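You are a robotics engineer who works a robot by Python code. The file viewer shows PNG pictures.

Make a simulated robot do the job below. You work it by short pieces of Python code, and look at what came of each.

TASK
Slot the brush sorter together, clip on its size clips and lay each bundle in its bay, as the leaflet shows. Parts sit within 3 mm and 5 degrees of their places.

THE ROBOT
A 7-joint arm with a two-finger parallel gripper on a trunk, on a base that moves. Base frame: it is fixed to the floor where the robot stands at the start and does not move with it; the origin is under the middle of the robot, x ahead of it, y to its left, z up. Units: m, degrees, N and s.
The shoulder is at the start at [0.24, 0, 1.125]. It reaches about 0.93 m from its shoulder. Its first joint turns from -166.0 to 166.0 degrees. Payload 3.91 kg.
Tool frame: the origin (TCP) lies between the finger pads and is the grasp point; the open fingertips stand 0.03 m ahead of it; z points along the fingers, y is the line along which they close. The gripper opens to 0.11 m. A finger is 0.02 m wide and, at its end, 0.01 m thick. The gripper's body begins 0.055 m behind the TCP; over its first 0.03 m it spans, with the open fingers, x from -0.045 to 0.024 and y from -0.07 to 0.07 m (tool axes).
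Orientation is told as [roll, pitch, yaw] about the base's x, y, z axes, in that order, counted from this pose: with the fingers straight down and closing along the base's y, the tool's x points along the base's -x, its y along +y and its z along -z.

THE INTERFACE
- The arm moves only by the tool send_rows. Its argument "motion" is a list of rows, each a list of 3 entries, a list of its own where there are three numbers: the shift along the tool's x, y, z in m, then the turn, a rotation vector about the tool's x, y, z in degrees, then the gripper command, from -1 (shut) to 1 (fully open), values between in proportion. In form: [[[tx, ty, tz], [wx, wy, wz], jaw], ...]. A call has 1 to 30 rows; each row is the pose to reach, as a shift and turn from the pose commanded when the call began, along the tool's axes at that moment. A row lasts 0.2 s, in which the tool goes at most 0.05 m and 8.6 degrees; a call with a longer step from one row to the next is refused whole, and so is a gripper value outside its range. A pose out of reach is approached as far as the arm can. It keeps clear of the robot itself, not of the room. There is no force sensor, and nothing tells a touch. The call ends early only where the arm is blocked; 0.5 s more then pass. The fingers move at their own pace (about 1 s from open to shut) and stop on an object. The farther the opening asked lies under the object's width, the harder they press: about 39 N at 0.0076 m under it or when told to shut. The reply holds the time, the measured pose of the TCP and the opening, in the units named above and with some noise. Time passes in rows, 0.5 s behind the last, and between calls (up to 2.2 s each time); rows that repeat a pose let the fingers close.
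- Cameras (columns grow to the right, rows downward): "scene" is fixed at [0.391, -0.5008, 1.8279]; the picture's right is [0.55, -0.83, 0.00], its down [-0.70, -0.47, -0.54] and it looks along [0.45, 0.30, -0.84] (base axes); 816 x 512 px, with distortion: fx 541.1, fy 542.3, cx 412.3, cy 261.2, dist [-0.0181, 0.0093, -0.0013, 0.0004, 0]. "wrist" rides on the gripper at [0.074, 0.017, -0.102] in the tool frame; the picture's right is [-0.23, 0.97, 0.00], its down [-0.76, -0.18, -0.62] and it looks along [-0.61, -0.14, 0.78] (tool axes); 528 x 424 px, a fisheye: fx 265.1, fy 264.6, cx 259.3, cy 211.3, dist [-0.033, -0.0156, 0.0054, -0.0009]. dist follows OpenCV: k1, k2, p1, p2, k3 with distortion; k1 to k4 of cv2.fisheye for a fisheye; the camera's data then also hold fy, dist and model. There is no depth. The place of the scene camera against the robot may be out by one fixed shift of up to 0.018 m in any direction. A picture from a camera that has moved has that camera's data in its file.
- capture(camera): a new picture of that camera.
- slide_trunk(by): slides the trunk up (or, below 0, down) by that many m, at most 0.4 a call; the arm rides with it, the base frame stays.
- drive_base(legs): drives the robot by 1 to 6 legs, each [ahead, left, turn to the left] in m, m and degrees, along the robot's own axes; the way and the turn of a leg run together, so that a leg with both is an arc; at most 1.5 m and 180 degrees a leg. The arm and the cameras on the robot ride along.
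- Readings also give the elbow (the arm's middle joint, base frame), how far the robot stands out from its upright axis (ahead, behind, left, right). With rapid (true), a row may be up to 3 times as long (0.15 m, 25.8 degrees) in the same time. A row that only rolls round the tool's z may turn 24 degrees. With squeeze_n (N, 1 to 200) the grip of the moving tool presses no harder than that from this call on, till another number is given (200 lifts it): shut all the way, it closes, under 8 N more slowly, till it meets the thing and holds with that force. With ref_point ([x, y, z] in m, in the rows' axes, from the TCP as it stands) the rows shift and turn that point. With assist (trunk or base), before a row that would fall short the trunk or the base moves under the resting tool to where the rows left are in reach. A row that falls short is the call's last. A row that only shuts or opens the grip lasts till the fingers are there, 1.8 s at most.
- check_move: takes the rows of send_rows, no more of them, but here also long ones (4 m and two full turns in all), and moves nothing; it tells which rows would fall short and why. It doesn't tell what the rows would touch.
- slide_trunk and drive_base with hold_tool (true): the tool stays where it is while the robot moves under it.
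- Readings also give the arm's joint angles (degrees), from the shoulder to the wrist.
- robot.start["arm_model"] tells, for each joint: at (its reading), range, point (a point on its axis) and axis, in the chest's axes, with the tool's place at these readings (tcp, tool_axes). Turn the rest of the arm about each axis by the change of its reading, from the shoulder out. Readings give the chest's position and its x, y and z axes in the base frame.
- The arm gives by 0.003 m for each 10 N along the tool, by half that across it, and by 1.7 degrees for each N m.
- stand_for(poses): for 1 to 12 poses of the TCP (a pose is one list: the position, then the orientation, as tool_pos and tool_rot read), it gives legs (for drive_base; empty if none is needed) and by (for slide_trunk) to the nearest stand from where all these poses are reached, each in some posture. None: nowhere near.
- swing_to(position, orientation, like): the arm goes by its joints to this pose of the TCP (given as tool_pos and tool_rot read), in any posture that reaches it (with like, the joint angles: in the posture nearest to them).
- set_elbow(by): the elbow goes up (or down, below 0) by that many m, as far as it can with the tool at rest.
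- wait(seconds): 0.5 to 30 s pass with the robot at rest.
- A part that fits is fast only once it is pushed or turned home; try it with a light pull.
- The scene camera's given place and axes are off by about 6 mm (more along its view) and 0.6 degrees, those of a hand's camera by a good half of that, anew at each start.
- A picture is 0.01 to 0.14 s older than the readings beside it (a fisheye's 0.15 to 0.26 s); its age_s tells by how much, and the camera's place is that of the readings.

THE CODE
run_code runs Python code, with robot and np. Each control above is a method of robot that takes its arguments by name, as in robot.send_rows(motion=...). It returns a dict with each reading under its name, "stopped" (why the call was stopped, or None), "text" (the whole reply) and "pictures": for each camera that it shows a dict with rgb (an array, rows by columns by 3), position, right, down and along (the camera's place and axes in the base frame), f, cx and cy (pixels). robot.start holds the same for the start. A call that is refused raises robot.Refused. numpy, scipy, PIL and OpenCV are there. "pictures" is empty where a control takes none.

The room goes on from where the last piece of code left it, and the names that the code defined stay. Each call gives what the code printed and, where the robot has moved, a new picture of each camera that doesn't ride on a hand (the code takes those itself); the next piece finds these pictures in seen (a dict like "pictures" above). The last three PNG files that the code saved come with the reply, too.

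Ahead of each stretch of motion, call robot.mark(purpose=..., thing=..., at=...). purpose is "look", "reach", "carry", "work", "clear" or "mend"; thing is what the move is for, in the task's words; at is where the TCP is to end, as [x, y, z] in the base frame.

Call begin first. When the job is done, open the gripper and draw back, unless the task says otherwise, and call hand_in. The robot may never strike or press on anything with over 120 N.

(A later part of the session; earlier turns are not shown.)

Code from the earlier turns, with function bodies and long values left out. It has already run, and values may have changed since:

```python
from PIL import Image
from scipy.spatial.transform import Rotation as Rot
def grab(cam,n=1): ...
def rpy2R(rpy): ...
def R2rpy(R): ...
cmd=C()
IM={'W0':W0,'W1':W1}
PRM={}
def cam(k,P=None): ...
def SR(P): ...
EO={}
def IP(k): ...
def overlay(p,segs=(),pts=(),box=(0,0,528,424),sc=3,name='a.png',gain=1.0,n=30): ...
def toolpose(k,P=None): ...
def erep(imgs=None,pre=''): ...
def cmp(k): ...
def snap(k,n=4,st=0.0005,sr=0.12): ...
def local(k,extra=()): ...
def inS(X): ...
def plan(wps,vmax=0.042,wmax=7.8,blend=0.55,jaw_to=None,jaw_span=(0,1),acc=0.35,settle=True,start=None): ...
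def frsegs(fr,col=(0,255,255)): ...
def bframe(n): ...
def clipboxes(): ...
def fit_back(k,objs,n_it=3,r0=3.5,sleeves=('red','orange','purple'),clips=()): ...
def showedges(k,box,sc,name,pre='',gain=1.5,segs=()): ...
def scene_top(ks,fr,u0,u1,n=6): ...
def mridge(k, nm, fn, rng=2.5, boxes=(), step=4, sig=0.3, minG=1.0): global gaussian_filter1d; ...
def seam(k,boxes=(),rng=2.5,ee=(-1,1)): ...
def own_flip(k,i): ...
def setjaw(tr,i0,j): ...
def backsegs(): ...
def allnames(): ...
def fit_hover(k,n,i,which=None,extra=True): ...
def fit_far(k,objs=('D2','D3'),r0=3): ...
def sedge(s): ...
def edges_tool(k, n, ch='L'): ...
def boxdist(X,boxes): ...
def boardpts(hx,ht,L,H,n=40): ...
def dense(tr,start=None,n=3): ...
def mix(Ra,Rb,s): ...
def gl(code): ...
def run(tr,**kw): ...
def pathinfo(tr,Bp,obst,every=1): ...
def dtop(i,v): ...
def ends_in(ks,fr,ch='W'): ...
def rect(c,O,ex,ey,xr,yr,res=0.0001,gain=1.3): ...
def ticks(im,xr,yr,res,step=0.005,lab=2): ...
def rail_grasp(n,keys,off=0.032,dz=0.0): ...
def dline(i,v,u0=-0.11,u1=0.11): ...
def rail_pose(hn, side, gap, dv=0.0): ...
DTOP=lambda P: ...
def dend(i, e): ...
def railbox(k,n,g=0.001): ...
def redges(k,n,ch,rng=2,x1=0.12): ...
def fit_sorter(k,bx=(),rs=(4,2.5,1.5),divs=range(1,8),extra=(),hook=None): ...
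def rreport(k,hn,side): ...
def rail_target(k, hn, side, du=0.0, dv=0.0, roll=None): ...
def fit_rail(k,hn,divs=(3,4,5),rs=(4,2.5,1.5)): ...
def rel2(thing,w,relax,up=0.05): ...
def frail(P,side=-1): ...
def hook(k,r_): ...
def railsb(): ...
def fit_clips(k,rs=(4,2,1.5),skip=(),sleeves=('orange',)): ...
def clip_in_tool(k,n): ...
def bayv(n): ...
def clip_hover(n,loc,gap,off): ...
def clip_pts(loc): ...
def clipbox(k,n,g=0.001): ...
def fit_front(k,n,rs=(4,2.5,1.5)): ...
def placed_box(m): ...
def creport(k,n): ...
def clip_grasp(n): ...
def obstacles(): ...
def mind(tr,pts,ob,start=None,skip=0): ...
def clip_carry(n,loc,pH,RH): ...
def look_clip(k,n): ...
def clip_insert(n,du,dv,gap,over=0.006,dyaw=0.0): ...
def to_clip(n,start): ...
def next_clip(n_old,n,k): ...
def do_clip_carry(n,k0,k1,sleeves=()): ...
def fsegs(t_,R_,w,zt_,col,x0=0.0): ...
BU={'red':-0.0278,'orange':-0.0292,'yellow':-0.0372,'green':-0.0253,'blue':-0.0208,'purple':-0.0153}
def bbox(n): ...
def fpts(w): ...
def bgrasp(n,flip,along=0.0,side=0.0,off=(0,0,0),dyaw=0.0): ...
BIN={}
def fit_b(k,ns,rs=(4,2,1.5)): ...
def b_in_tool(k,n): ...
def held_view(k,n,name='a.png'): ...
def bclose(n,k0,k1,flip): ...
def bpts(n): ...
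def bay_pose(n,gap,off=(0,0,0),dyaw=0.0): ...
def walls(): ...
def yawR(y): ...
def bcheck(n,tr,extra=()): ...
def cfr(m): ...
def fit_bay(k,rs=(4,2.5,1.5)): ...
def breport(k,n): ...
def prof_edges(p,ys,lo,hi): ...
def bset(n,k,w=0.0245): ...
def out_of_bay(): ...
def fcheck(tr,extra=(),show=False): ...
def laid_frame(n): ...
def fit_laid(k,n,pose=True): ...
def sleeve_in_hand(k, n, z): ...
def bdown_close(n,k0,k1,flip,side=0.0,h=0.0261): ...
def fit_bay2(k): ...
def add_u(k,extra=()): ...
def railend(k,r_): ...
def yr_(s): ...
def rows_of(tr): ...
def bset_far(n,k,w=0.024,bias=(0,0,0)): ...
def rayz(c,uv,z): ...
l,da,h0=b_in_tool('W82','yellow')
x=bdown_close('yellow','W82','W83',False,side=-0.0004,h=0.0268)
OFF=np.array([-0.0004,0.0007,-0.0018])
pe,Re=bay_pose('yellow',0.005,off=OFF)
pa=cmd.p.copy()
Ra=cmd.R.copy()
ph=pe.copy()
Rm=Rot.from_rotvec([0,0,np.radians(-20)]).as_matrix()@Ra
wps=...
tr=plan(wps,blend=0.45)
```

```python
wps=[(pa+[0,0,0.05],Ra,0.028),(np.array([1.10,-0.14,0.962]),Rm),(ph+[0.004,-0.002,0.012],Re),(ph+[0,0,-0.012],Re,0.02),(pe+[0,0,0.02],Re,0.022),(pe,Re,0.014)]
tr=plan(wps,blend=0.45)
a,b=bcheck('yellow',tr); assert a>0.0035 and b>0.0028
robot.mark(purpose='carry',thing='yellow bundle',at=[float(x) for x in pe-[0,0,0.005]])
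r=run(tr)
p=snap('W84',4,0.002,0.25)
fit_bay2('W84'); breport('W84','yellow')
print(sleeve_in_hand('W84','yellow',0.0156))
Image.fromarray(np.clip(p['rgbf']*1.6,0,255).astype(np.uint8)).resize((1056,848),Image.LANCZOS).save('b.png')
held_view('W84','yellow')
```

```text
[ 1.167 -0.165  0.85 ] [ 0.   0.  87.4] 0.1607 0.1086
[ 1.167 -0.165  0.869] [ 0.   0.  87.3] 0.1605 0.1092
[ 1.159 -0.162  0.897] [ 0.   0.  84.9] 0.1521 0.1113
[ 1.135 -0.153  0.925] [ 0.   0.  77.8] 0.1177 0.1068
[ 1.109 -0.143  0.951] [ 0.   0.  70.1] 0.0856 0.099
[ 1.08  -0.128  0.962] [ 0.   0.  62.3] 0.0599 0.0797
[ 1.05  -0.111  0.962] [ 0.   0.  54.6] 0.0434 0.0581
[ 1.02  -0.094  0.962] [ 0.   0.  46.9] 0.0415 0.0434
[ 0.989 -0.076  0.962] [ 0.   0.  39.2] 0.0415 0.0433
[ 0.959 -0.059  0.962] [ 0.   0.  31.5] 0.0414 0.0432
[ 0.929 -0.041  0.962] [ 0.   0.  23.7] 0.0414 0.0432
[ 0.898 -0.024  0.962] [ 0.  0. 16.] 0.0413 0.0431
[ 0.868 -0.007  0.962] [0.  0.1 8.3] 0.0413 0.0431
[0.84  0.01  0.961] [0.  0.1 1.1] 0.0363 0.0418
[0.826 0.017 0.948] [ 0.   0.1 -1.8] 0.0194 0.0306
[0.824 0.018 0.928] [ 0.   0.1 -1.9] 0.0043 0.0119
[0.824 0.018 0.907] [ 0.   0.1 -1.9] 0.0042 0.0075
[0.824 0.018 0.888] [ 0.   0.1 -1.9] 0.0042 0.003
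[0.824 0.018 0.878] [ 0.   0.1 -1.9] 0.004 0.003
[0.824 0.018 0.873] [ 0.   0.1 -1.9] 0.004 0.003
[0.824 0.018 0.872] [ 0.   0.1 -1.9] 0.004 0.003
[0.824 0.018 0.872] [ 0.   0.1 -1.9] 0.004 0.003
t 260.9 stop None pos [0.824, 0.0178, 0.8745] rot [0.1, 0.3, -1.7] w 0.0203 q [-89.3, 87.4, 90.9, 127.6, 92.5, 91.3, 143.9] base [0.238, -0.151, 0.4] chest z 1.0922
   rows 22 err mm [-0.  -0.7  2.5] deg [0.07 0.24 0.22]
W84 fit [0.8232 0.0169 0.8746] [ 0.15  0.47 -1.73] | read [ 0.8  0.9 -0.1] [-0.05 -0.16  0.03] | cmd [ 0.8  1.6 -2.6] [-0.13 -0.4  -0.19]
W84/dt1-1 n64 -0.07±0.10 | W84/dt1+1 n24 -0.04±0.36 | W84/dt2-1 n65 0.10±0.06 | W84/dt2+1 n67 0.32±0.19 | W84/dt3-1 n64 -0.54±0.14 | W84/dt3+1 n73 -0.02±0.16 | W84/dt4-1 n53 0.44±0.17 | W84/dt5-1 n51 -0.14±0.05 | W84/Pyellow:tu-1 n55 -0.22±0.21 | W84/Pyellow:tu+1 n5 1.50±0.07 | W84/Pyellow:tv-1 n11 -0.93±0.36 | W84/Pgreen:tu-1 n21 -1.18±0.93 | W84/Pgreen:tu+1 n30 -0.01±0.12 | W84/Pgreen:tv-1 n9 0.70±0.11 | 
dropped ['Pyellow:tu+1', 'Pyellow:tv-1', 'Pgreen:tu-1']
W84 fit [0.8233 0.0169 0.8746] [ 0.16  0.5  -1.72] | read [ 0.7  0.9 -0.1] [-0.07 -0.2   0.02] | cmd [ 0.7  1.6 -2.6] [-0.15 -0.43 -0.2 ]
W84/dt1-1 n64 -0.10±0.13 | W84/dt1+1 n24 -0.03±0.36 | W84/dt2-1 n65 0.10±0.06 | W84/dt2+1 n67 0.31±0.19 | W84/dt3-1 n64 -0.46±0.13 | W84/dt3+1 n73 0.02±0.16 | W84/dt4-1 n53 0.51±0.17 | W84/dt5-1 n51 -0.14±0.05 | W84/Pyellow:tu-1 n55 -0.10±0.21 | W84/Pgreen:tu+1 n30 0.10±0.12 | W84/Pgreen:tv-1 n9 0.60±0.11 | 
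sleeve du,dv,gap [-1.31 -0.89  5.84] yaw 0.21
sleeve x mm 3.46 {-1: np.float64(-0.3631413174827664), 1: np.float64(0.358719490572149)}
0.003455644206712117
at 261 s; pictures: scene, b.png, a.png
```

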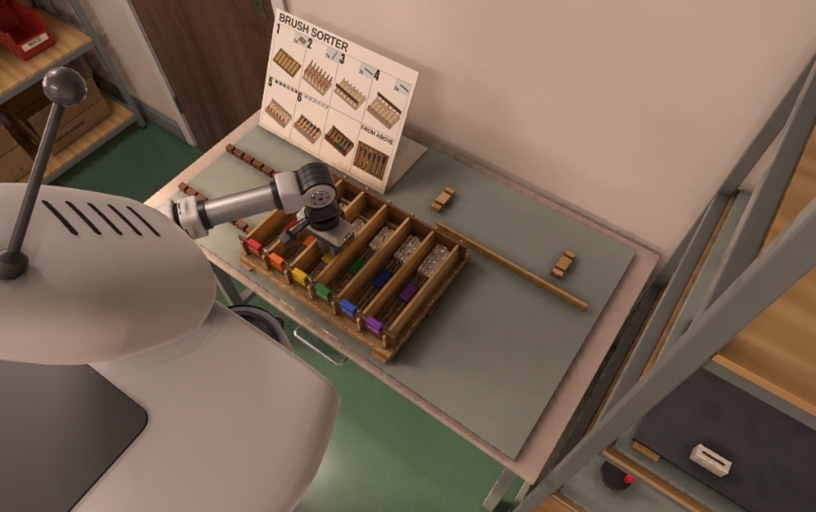

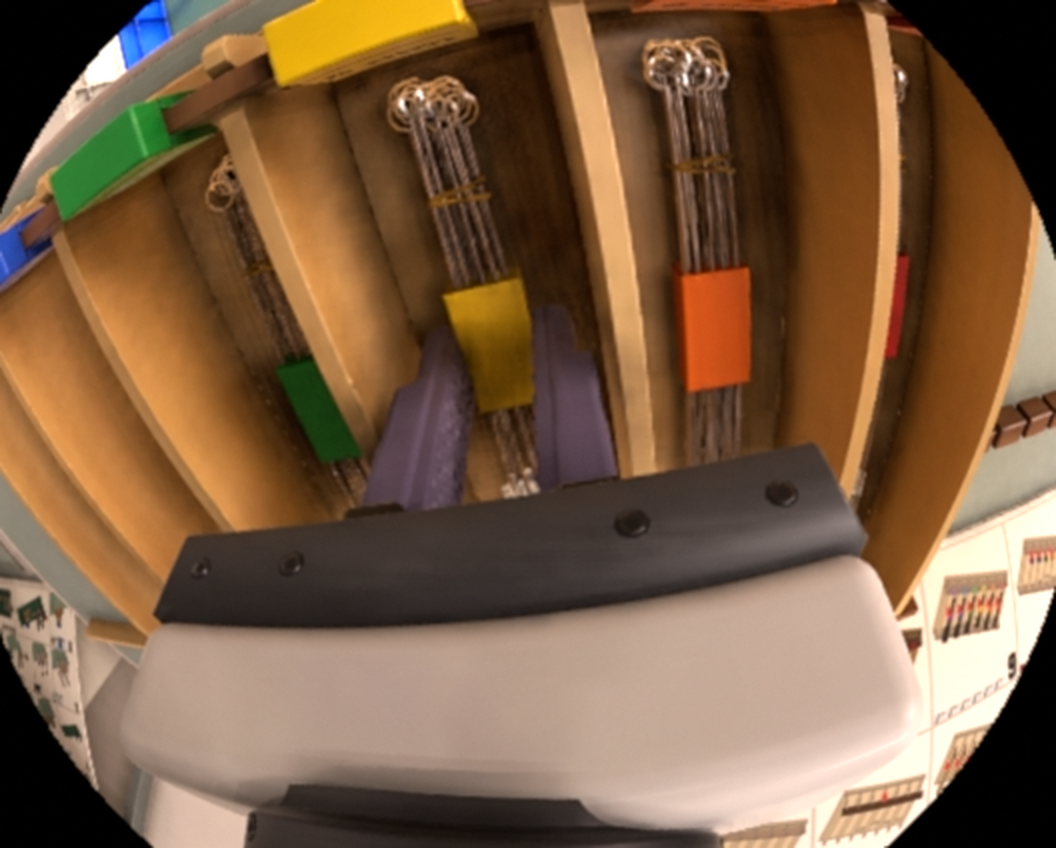

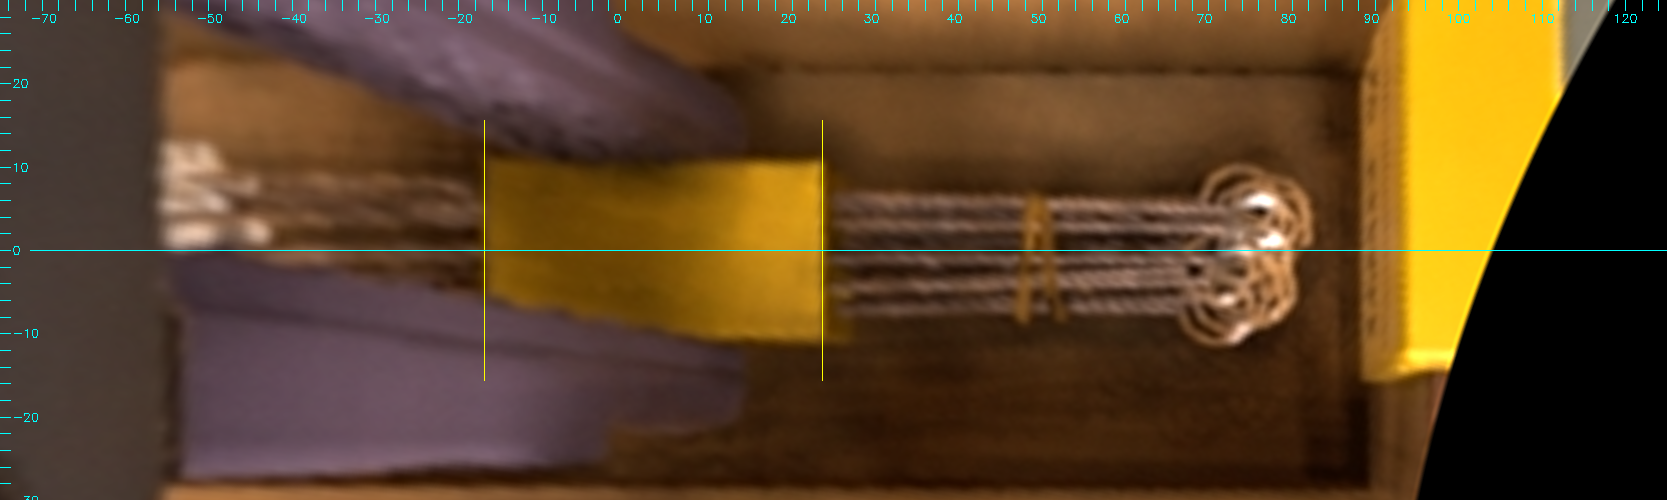

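```python
fit_laid('W84','orange',pose=False); fit_laid('W84','green',pose=False)
overlay(cam('W84'),frsegs(laid_frame('orange'))+frsegs(laid_frame('green'))+frsegs(cfr('yellow'))+frsegs(cfr('green'))+frsegs(cfr('orange')),box=(0,0,460,260),sc=3.4,gain=1.6)
```

```text
orange laid du,dv mm 0.68 0.2 yaw -0.1
W84/Lorange:tu-1 n33 -0.15±0.18 | W84/Lorange:tu+1 n33 0.18±0.18 | W84/Lorange:tv-1 n18 -0.01±0.09 | W84/Lorange:tv+1 n16 -0.01±0.10 | 
green laid du,dv mm -0.22 -0.31 yaw -1.68
W84/Lgreen:tu-1 n30 0.01±0.24 | W84/Lgreen:tv-1 n10 -0.38±0.14 | W84/Lgreen:tv+1 n9 0.61±0.16 | 
at 261 s; pictures: a.png
```

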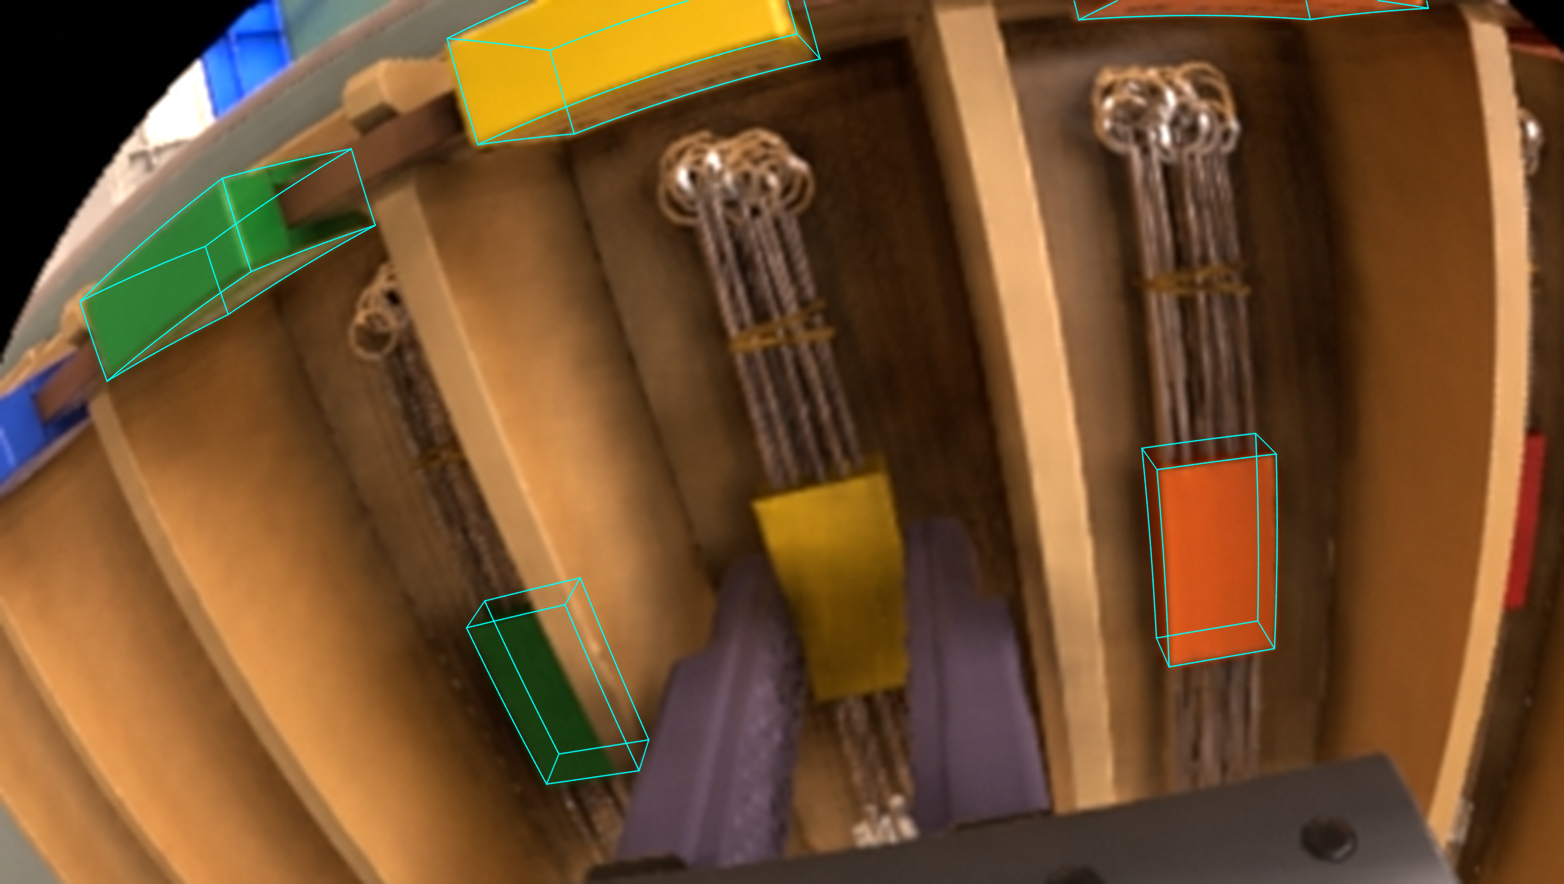

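```python
bset('yellow','W84',w=0.0245)
p=snap('W85',4,0.0015,0.25)
fit_bay2('W85')
fit_laid('W85','yellow',pose=False); fit_laid('W85','orange',pose=False)
print(inS(toolpose('W85')[0])-[BU['yellow'],bayv('yellow'),0])
overlay(cam('W85'),frsegs(laid_frame('orange'))+frsegs(laid_frame('yellow')),box=(0,0,460,260),sc=3.4,gain=1.6)
```

```text
sleeve du,dv,gap [-1.31 -0.89  5.84] yaw 0.21
t 261.6 stop None pos [0.8238, 0.0199, 0.8694] rot [0.2, 0.3, -1.7] w 0.0203 q [-89.3, 87.0, 91.7, 127.3, 93.4, 90.8, 144.0] base [0.238, -0.151, 0.4] chest z 1.0923
   rows 2 err mm [-1.6  0.6  3.7] deg [0.17 0.24 0.43]
t 262.3 stop None pos [0.8237, 0.0198, 0.8693] rot [0.3, 0.3, -2.3] w 0.0241 q [-89.3, 87.1, 91.7, 127.4, 93.4, 90.8, 144.5] base [0.238, -0.151, 0.4] chest z 1.0922
   rows 1 err mm [-1.7  0.5  3.6] deg [ 0.27  0.24 -0.17]
W85 fit [0.8242 0.0198 0.8693] [-0.85 -0.25 -1.87] | read [-0.5  0.  -0. ] [ 1.17  0.51 -0.43] | cmd [ 1.1 -0.4 -3.6] [ 0.89  0.28 -0.26]
W85/dt1-1 n58 0.55±0.65 | W85/dt1+1 n28 0.68±0.76 | W85/dt2-1 n48 -0.94±0.36 | W85/dt2+1 n67 -0.63±0.66 | W85/dt3-1 n58 0.81±0.34 | W85/dt4-1 n27 -0.20±0.79 | W85/dt5-1 n50 -0.29±0.20 | W85/Pyellow:tu-1 n57 -0.47±0.40 | W85/Pyellow:tu+1 n8 1.67±0.10 | W85/Pgreen:tu-1 n23 -1.29±0.89 | W85/Pgreen:tu+1 n20 0.15±0.07 | 
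dropped ['dt1-1', 'dt1+1', 'dt2-1', 'dt2+1', 'dt4-1', 'Pyellow:tu+1', 'Pgreen:tu-1']
W85 fit [0.8246 0.0202 0.8711] [ 0.18  0.18 -2.11] | read [-0.9 -0.4 -1.8] [ 0.13  0.11 -0.19] | cmd [ 0.8 -0.8 -5.4] [-0.15 -0.11 -0.02]
W85/dt3-1 n58 0.05±0.15 | W85/dt5-1 n50 -0.03±0.05 | W85/Pyellow:tu-1 n57 0.10±0.36 | W85/Pgreen:tu+1 n20 -0.19±0.07 | 
yellow laid du,dv mm 0.84 0.01 yaw 0.52
W85/Lyellow:tv-1 n19 -0.49±0.07 | W85/Lyellow:tv+1 n15 0.70±0.12 | 
orange laid du,dv mm 2.15 0.17 yaw -3.55
W85/Lorange:tu-1 n13 -0.12±0.46 | W85/Lorange:tu+1 n10 1.47±1.06 | W85/Lorange:tv-1 n18 -0.44±0.46 | W85/Lorange:tv+1 n16 0.49±0.31 | 
[0.0035 0.0024 0.0287]
at 262 s; pictures: scene, a.png
```

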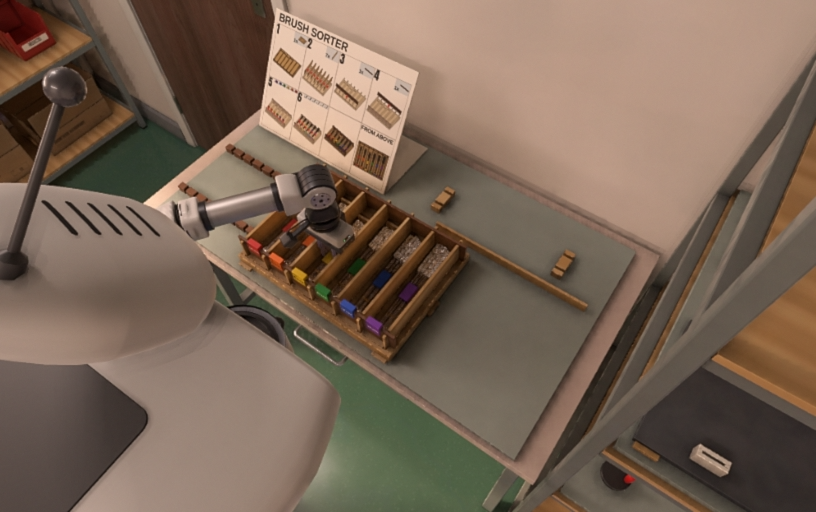

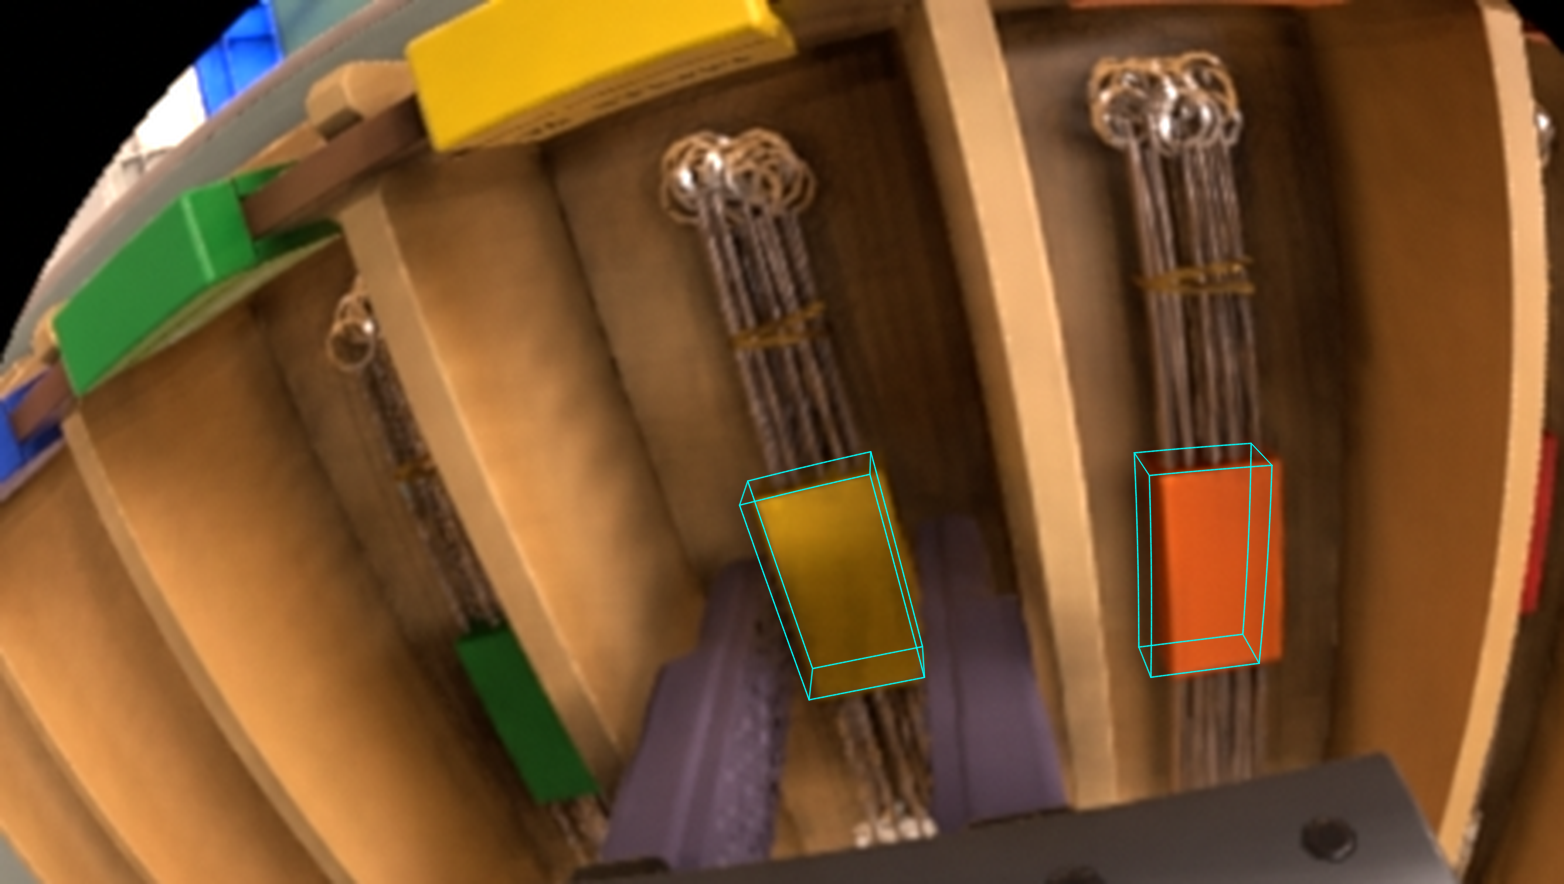

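```python
for key in [kk for kk in EO if kk[0]=='W85']: EO.pop(key)
for a,b in zip(IP('W85'),IP('W84')): PRM[a]=PRM[b]
cmp('W85')
PRM['Lorange_u']=BU['orange']+0.0003; PRM['Lorange_v']=bayv('orange')+0.0002; PRM['Lorange_a']=0
PRM['Lyellow_u']=BU['yellow']; PRM['Lyellow_v']=bayv('yellow'); PRM['Lyellow_a']=0
sg=[dline(i,v,-0.118,0.118)(PRM) for i in (1,2,3,4) for v in(-1,1)]
overlay(cam('W85'),frsegs(laid_frame('orange'))+frsegs(laid_frame('yellow'))+frsegs(cfr('yellow'))+frsegs(cfr('green'))+sg,box=(0,0,480,260),sc=3.3,gain=1.6)
```

```text
W85 fit [0.8233 0.018  0.8686] [ 0.28  0.48 -2.3 ] | read [0.4 1.8 0.7] [ 0.01 -0.18  0.  ] | cmd [ 2.   1.4 -2.8] [-0.27 -0.4   0.18]
at 262 s; pictures: a.png
```

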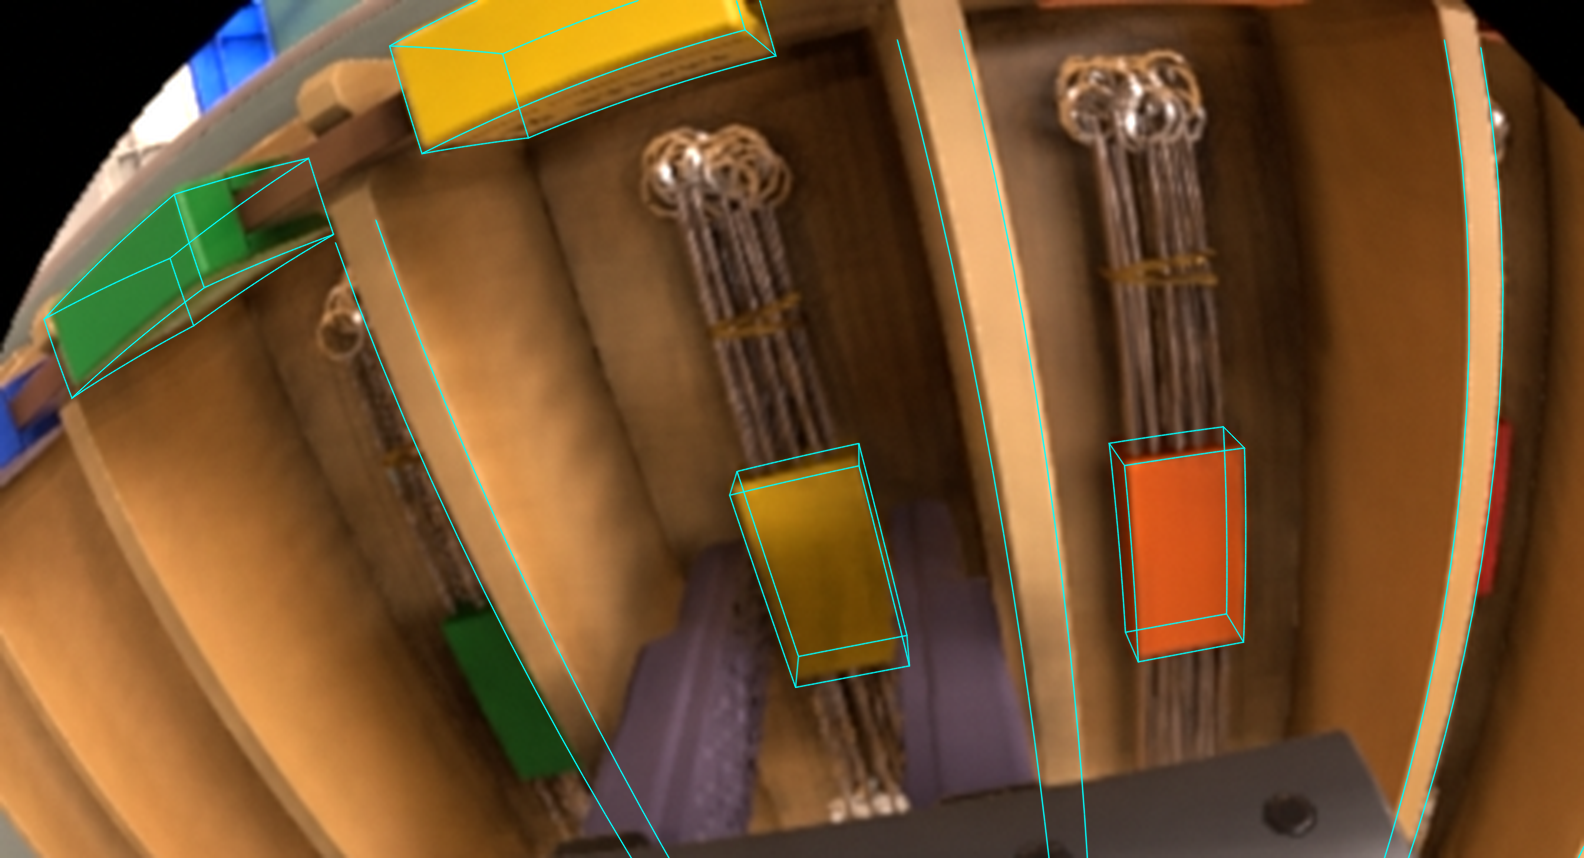

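```python
fit_bay('W85',rs=(1.5,1.2,1.2))
for (kk,nm) in list(EO):
    if kk=='W85' and nm in('Pyellow:tu+1','Pyellow:tv-1','Pgreen:tu-1'): EO.pop((kk,nm))
local('W85'); cmp('W85'); erep(['W85'])
fit_laid('W85','yellow',pose=False); fit_laid('W85','orange',pose=False); fit_laid('W85','green',pose=False)
print((inS(toolpose('W85')[0])-[BU['yellow'],bayv('yellow'),0])*1000)
sg=[dline(i,v,-0.118,0.118)(PRM) for i in (1,2,3,4) for v in(-1,1)]
overlay(cam('W85'),frsegs(laid_frame('orange'))+frsegs(laid_frame('yellow'))+frsegs(cfr('yellow'))+frsegs(cfr('green'))+sg,box=(0,0,480,260),sc=3.3,gain=1.6)
```

```text
W85 fit [0.824  0.0174 0.8692] [ 0.39  0.35 -2.31] | read [-0.3  2.4  0.1] [-0.1  -0.04  0.02] | cmd [ 1.4  2.  -3.5] [-0.38 -0.27  0.19]
W85/dt1-1 n61 -0.17±0.20 | W85/dt1+1 n24 -0.24±0.31 | W85/dt2-1 n68 0.33±0.14 | W85/dt2+1 n68 0.43±0.17 | W85/dt3-1 n50 -0.72±0.18 | W85/dt3+1 n74 -0.17±0.15 | W85/dt4-1 n53 0.65±0.18 | W85/dt5-1 n49 -0.22±0.06 | W85/Pyellow:tu-1 n58 -0.47±0.21 | W85/Pyellow:tu+1 n5 1.26±0.08 | W85/Pyellow:tv-1 n9 -0.99±0.22 | W85/Pgreen:tu-1 n9 0.03±0.49 | W85/Pgreen:tu+1 n24 -0.31±0.05 | W85/Pgreen:tv-1 n9 0.63±0.08 | 
W85 fit [0.824  0.0174 0.8692] [ 0.41  0.43 -2.23] | read [-0.3  2.4  0.1] [-0.12 -0.13 -0.07] | cmd [ 1.3  1.9 -3.5] [-0.4  -0.35  0.1 ]
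W85/dt1-1 n61 -0.19±0.22 | W85/dt1+1 n24 -0.27±0.32 | W85/dt2-1 n68 0.31±0.13 | W85/dt2+1 n68 0.41±0.17 | W85/dt3-1 n50 -0.63±0.13 | W85/dt3+1 n74 -0.08±0.15 | W85/dt4-1 n53 0.68±0.14 | W85/dt5-1 n49 -0.22±0.08 | W85/Pyellow:tu-1 n58 -0.09±0.23 | W85/Pgreen:tu+1 n24 0.12±0.05 | W85/Pgreen:tv-1 n9 0.38±0.08 | 
yellow laid du,dv mm -0.65 -0.07 yaw 0.31
W85/Lyellow:tu-1 n11 -0.44±0.18 | W85/Lyellow:tu+1 n11 0.39±0.07 | W85/Lyellow:tv-1 n20 -0.10±0.07 | W85/Lyellow:tv+1 n12 0.09±0.12 | 
orange laid du,dv mm 0.76 0.0 yaw -0.08
W85/Lorange:tu-1 n34 -0.14±0.20 | W85/Lorange:tu+1 n34 0.15±0.25 | W85/Lorange:tv-1 n18 -0.05±0.10 | W85/Lorange:tv+1 n16 0.07±0.08 | 
green laid du,dv mm -0.26 -0.37 yaw -1.65
W85/Lgreen:tu-1 n30 0.02±0.22 | W85/Lgreen:tv-1 n9 -0.27±0.09 | W85/Lgreen:tv+1 n7 0.35±0.08 | 
[ 3.0501 -0.4058 26.7198]
at 262 s; pictures: a.png
```

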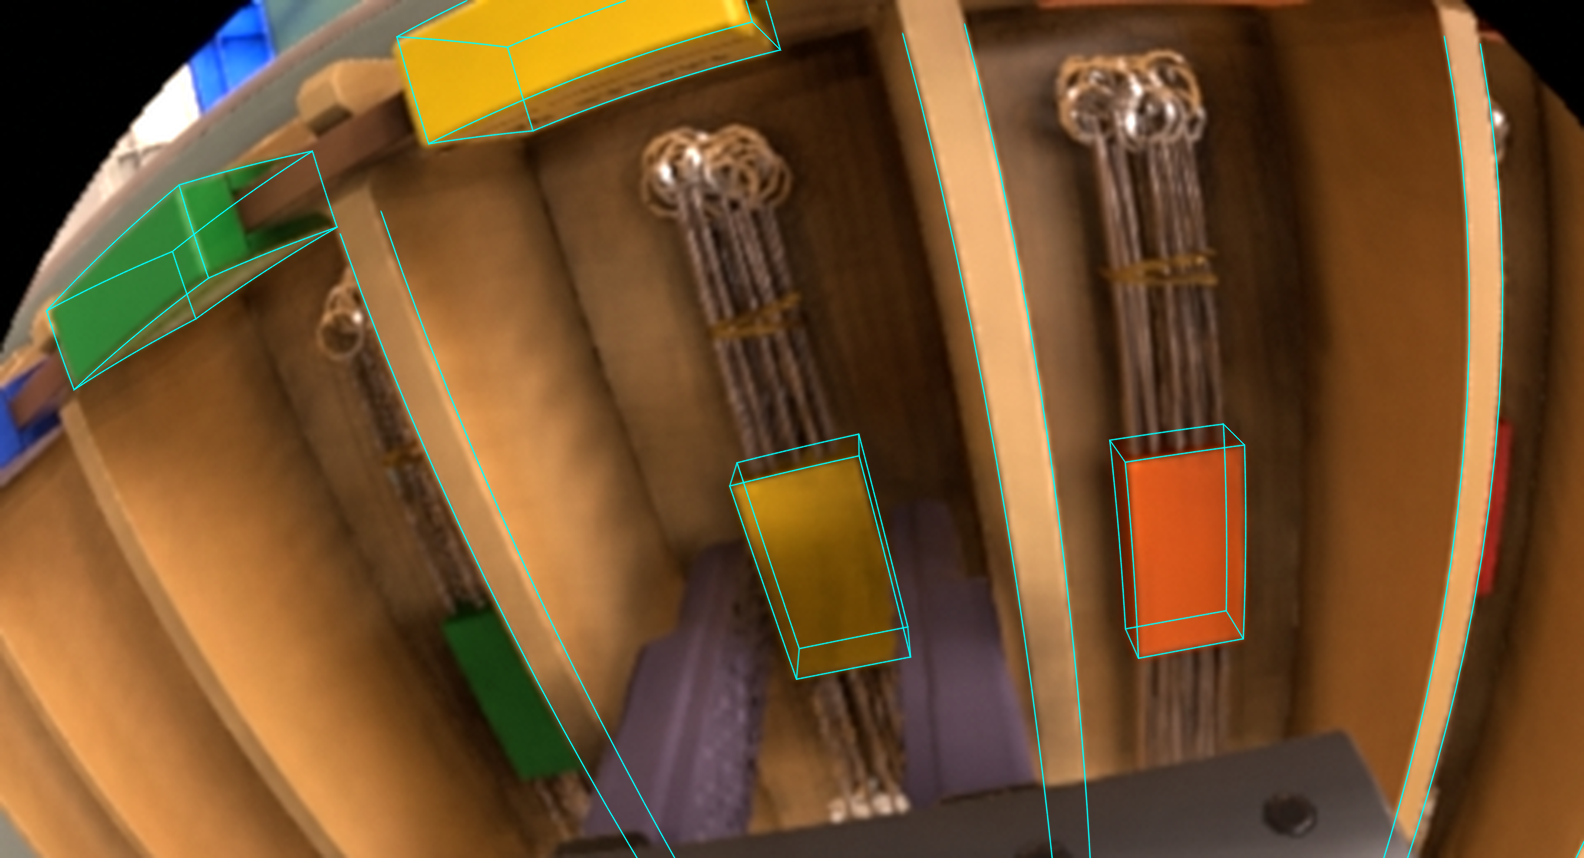

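```python
pa=cmd.p.copy(); Rf=SR(PRM)@rpy2R([0,0,0]); pf=np.array([0.855,-0.012,1.05])
tr=plan([(pa+[0,0,0.02],cmd.R,0.03),(pa+[0,0,0.10],cmd.R),(pf,Rf)],blend=0.45)
tr=[(p,R,(1.0 if p[2]>0.965 else j)) for p,R,j in tr]
for p,R,j in tr: print(p.round(4),R2rpy(R).round(1),round(j,2))
print(robot.check_move(motion=rows_of(tr))['text'])
assert all(np.linalg.norm((p-pa)[:2])<0.0006 for p,R,j in tr if p[2]<0.935)
robot.mark(purpose='clear',thing='brush sorter',at=[float(x) for x in pf])
r=run(tr)
p=snap('W86',8,0.002,0.25)
Image.fromarray(np.clip(p['rgbf']*1.3,0,255).astype(np.uint8)).resize((1584,1272),Image.LANCZOS).save('b.png')
```

```text
[0.8254 0.0193 0.8762] [ 0.   0.1 -2.1] -0.55
[0.8254 0.0193 0.8997] [ 0.   0.1 -2.1] -0.55
[0.8255 0.0191 0.9382] [ 0.   0.1 -2.1] -0.55
[0.83   0.0144 0.9758] [ 0.   0.1 -2.1] 1.0
[0.8413 0.0024 1.0111] [ 0.   0.1 -2. ] 1.0
[ 0.8499 -0.0066  1.0356] [ 0.   0.1 -2. ] 1.0
[ 0.8542 -0.0112  1.0478] [ 0.   0.1 -1.9] 1.0
[ 0.855  -0.012   1.0499] [ 0.   0.1 -1.9] 1.0
[ 0.855 -0.012  1.05 ] [ 0.   0.1 -1.9] 1.0
every row is in reach
t 264.4 stop None pos [0.8552, -0.0118, 1.0515] rot [0.0, 0.3, -2.0] w 0.1102 q [-81.5, 104.1, 72.1, 118.0, 68.8, 98.8, 142.0] base [0.238, -0.151, 0.4] chest z 1.0921
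   rows 9 err mm [0.2 0.2 1.5] deg [-0.03  0.24 -0.08]
at 264 s; pictures: scene, b.png
```

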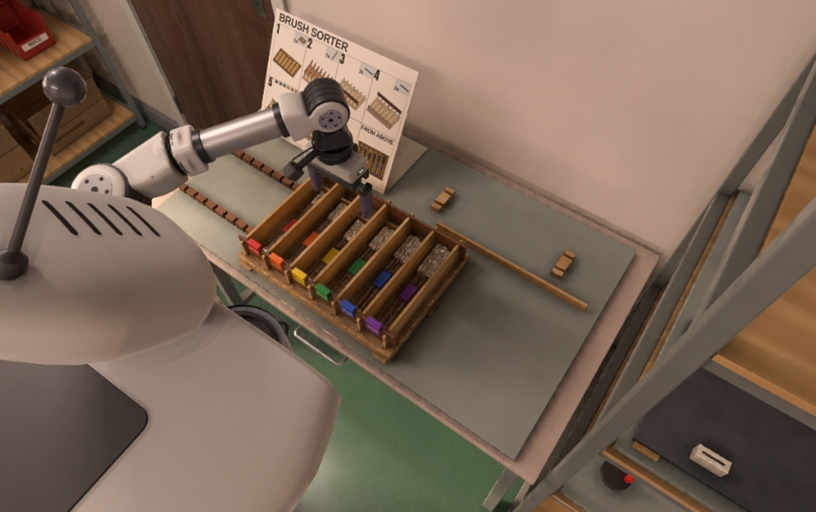

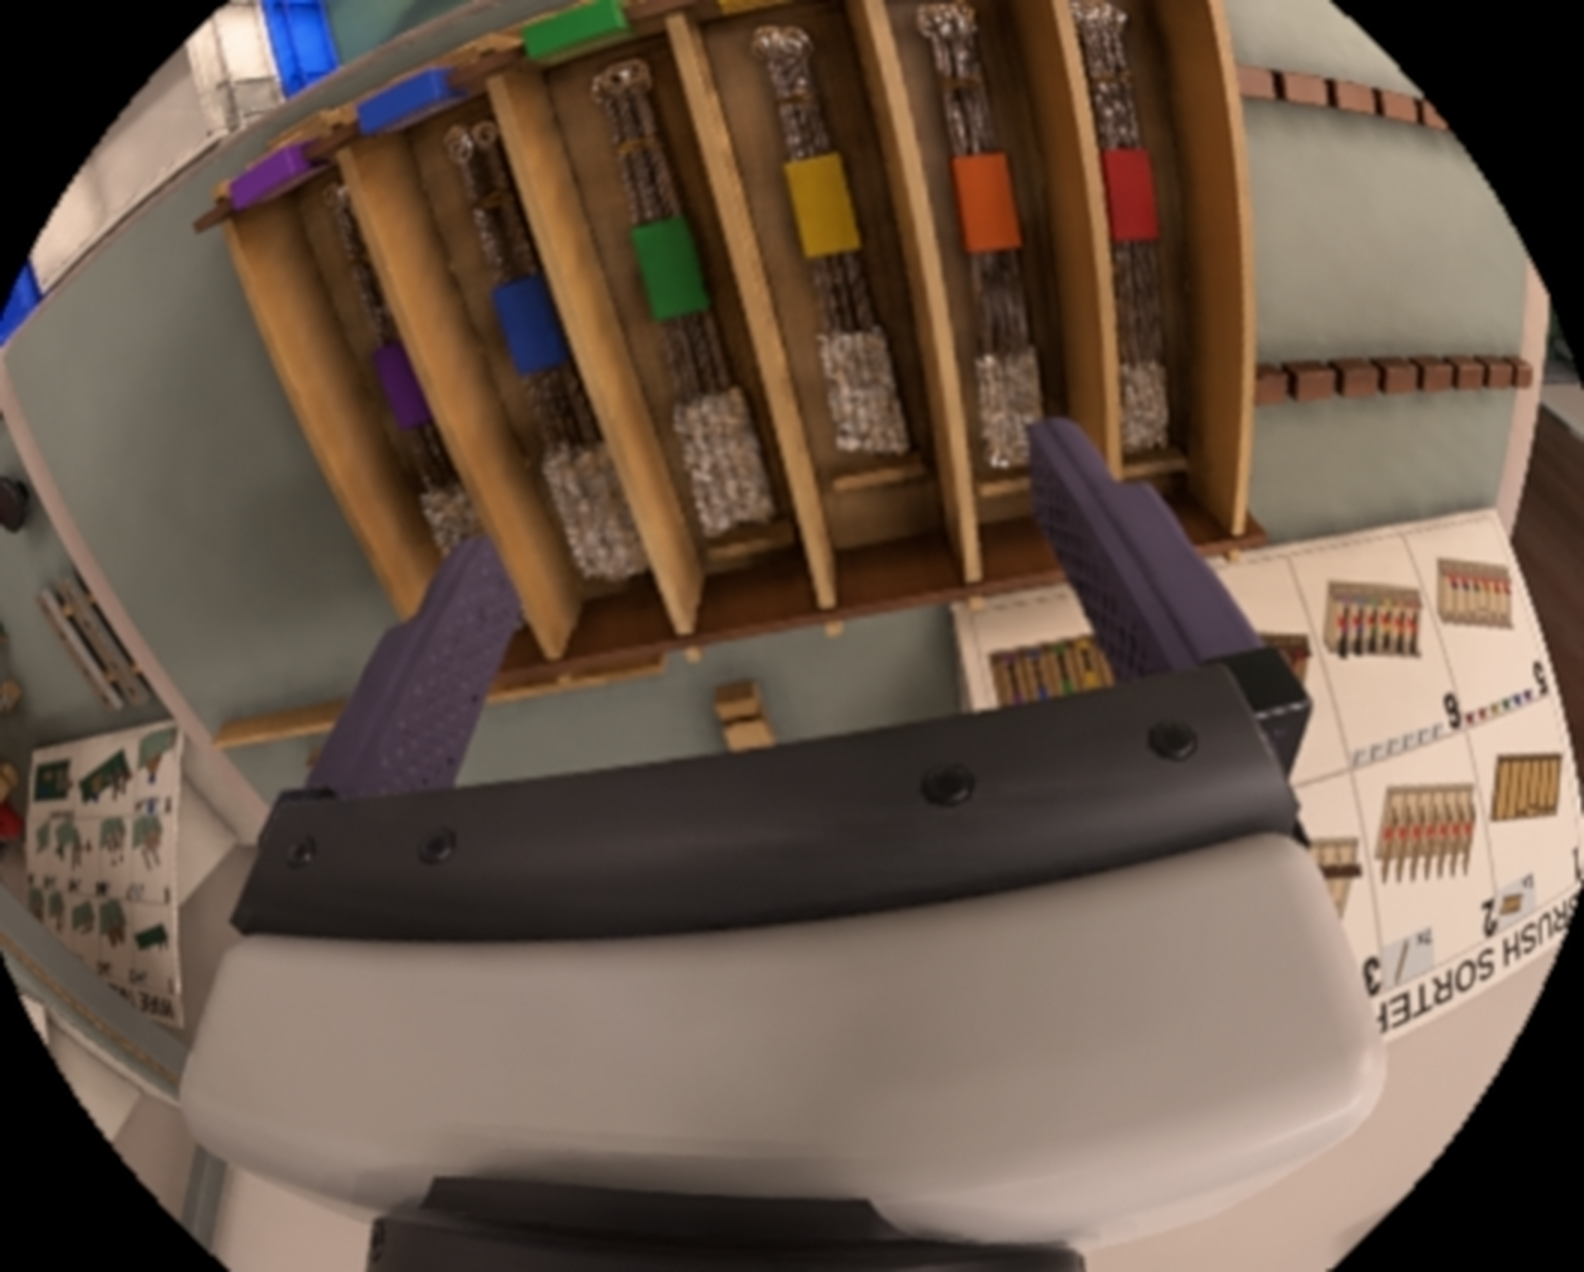

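```python
for a,b in zip(IP('W86'),IP('W84')): PRM[a]=PRM[b]
fit_bay('W86',rs=(2,1.5,1.2))
ns=['red','orange','yellow','green','blue','purple']
for n in ns:
    PRM['L'+n+'_a']=0
    fit_laid('W86',n,pose=False)
sg=[dline(i,v,-0.118,0.118)(PRM) for i in range(1,8) for v in(-1,1)]
segs=sg
for n in ns: segs=segs+frsegs(laid_frame(n))+frsegs(cfr(n))
overlay(cam('W86'),segs,box=(50,0,440,240),sc=4,gain=1.4)
IM['S_86']=grab('scene',10)
segs=[]
for n in ns: segs=segs+frsegs(laid_frame(n))+frsegs(cfr(n))
overlay(cam('S_86'),segs,box=(230,165,480,370),sc=6,gain=1.3,name='b.png')
overlay(cam('S_86'),[],box=(230,165,480,370),sc=6,gain=1.3,name='c.png')
```

```text
W86 fit [ 0.8553 -0.0133  1.0526] [ 0.27  0.45 -1.93] | read [-0.1  1.5 -1.1] [-0.28 -0.14 -0.07] | cmd [-0.3  1.3 -2.6] [-0.26 -0.38  0.01]
W86/dt2-1 n47 0.03±0.08 | W86/dt2+1 n47 0.02±0.19 | W86/dt3-1 n63 0.18±0.12 | W86/dt3+1 n63 0.03±0.13 | W86/dt4-1 n65 -0.10±0.06 | W86/dt5-1 n62 -0.10±0.18 | W86/dt6-1 n42 -0.01±0.18 | W86/Rbot+1 n27 0.43±0.23 | W86/Pgreen:tu-1 n18 -0.72±0.17 | W86/Pgreen:tu+1 n9 0.36±0.32 | W86/Pgreen:tv-1 n5 0.69±0.11 | W86/Pblue:tu-1 n16 0.11±0.27 | W86/Pblue:tu+1 n16 0.59±0.17 | W86/Pblue:tv-1 n4 -0.41±0.10 | W86/Ppurple:tu-1 n13 -0.28±0.44 | W86/Ppurple:tu+1 n12 -0.93±0.25 | W86/Ppurple:tv-1 n4 -0.39±0.49 | W86/Ppurple:tv+1 n4 0.08±0.07 | 
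red laid du,dv mm 0.4 0.48 yaw 0.16
W86/Lred:tu-1 n18 -0.18±0.07 | W86/Lred:tu+1 n18 0.16±0.09 | W86/Lred:tv-1 n8 -0.05±0.13 | W86/Lred:tv+1 n7 0.07±0.09 | 
orange laid du,dv mm -0.11 0.24 yaw 0.1
W86/Lorange:tu-1 n19 -0.00±0.15 | W86/Lorange:tu+1 n19 0.15±0.23 | W86/Lorange:tv-1 n9 0.08±0.06 | W86/Lorange:tv+1 n9 -0.10±0.12 | 
yellow laid du,dv mm -1.08 0.49 yaw 0.28
W86/Lyellow:tu-1 n19 0.01±0.13 | W86/Lyellow:tu+1 n19 0.03±0.16 | W86/Lyellow:tv-1 n10 0.11±0.11 | W86/Lyellow:tv+1 n9 -0.06±0.05 | 
green laid du,dv mm -0.93 0.78 yaw -0.64
W86/Lgreen:tu-1 n19 0.10±0.16 | W86/Lgreen:tu+1 n19 -0.16±0.13 | W86/Lgreen:tv-1 n10 0.01±0.11 | W86/Lgreen:tv+1 n9 -0.00±0.03 | 
blue laid du,dv mm -0.31 2.34 yaw -0.49
W86/Lblue:tu-1 n18 0.71±0.18 | W86/Lblue:tu+1 n18 -0.67±0.06 | W86/Lblue:tv-1 n8 0.06±0.12 | W86/Lblue:tv+1 n8 -0.07±0.09 | 
purple laid du,dv mm 0.48 0.71 yaw -1.26
W86/Lpurple:tu-1 n16 0.06±0.28 | W86/Lpurple:tv-1 n6 0.49±0.60 | W86/Lpurple:tv+1 n6 -0.33±0.11 |
at 264 s; pictures: a.png, b.png, c.png
```

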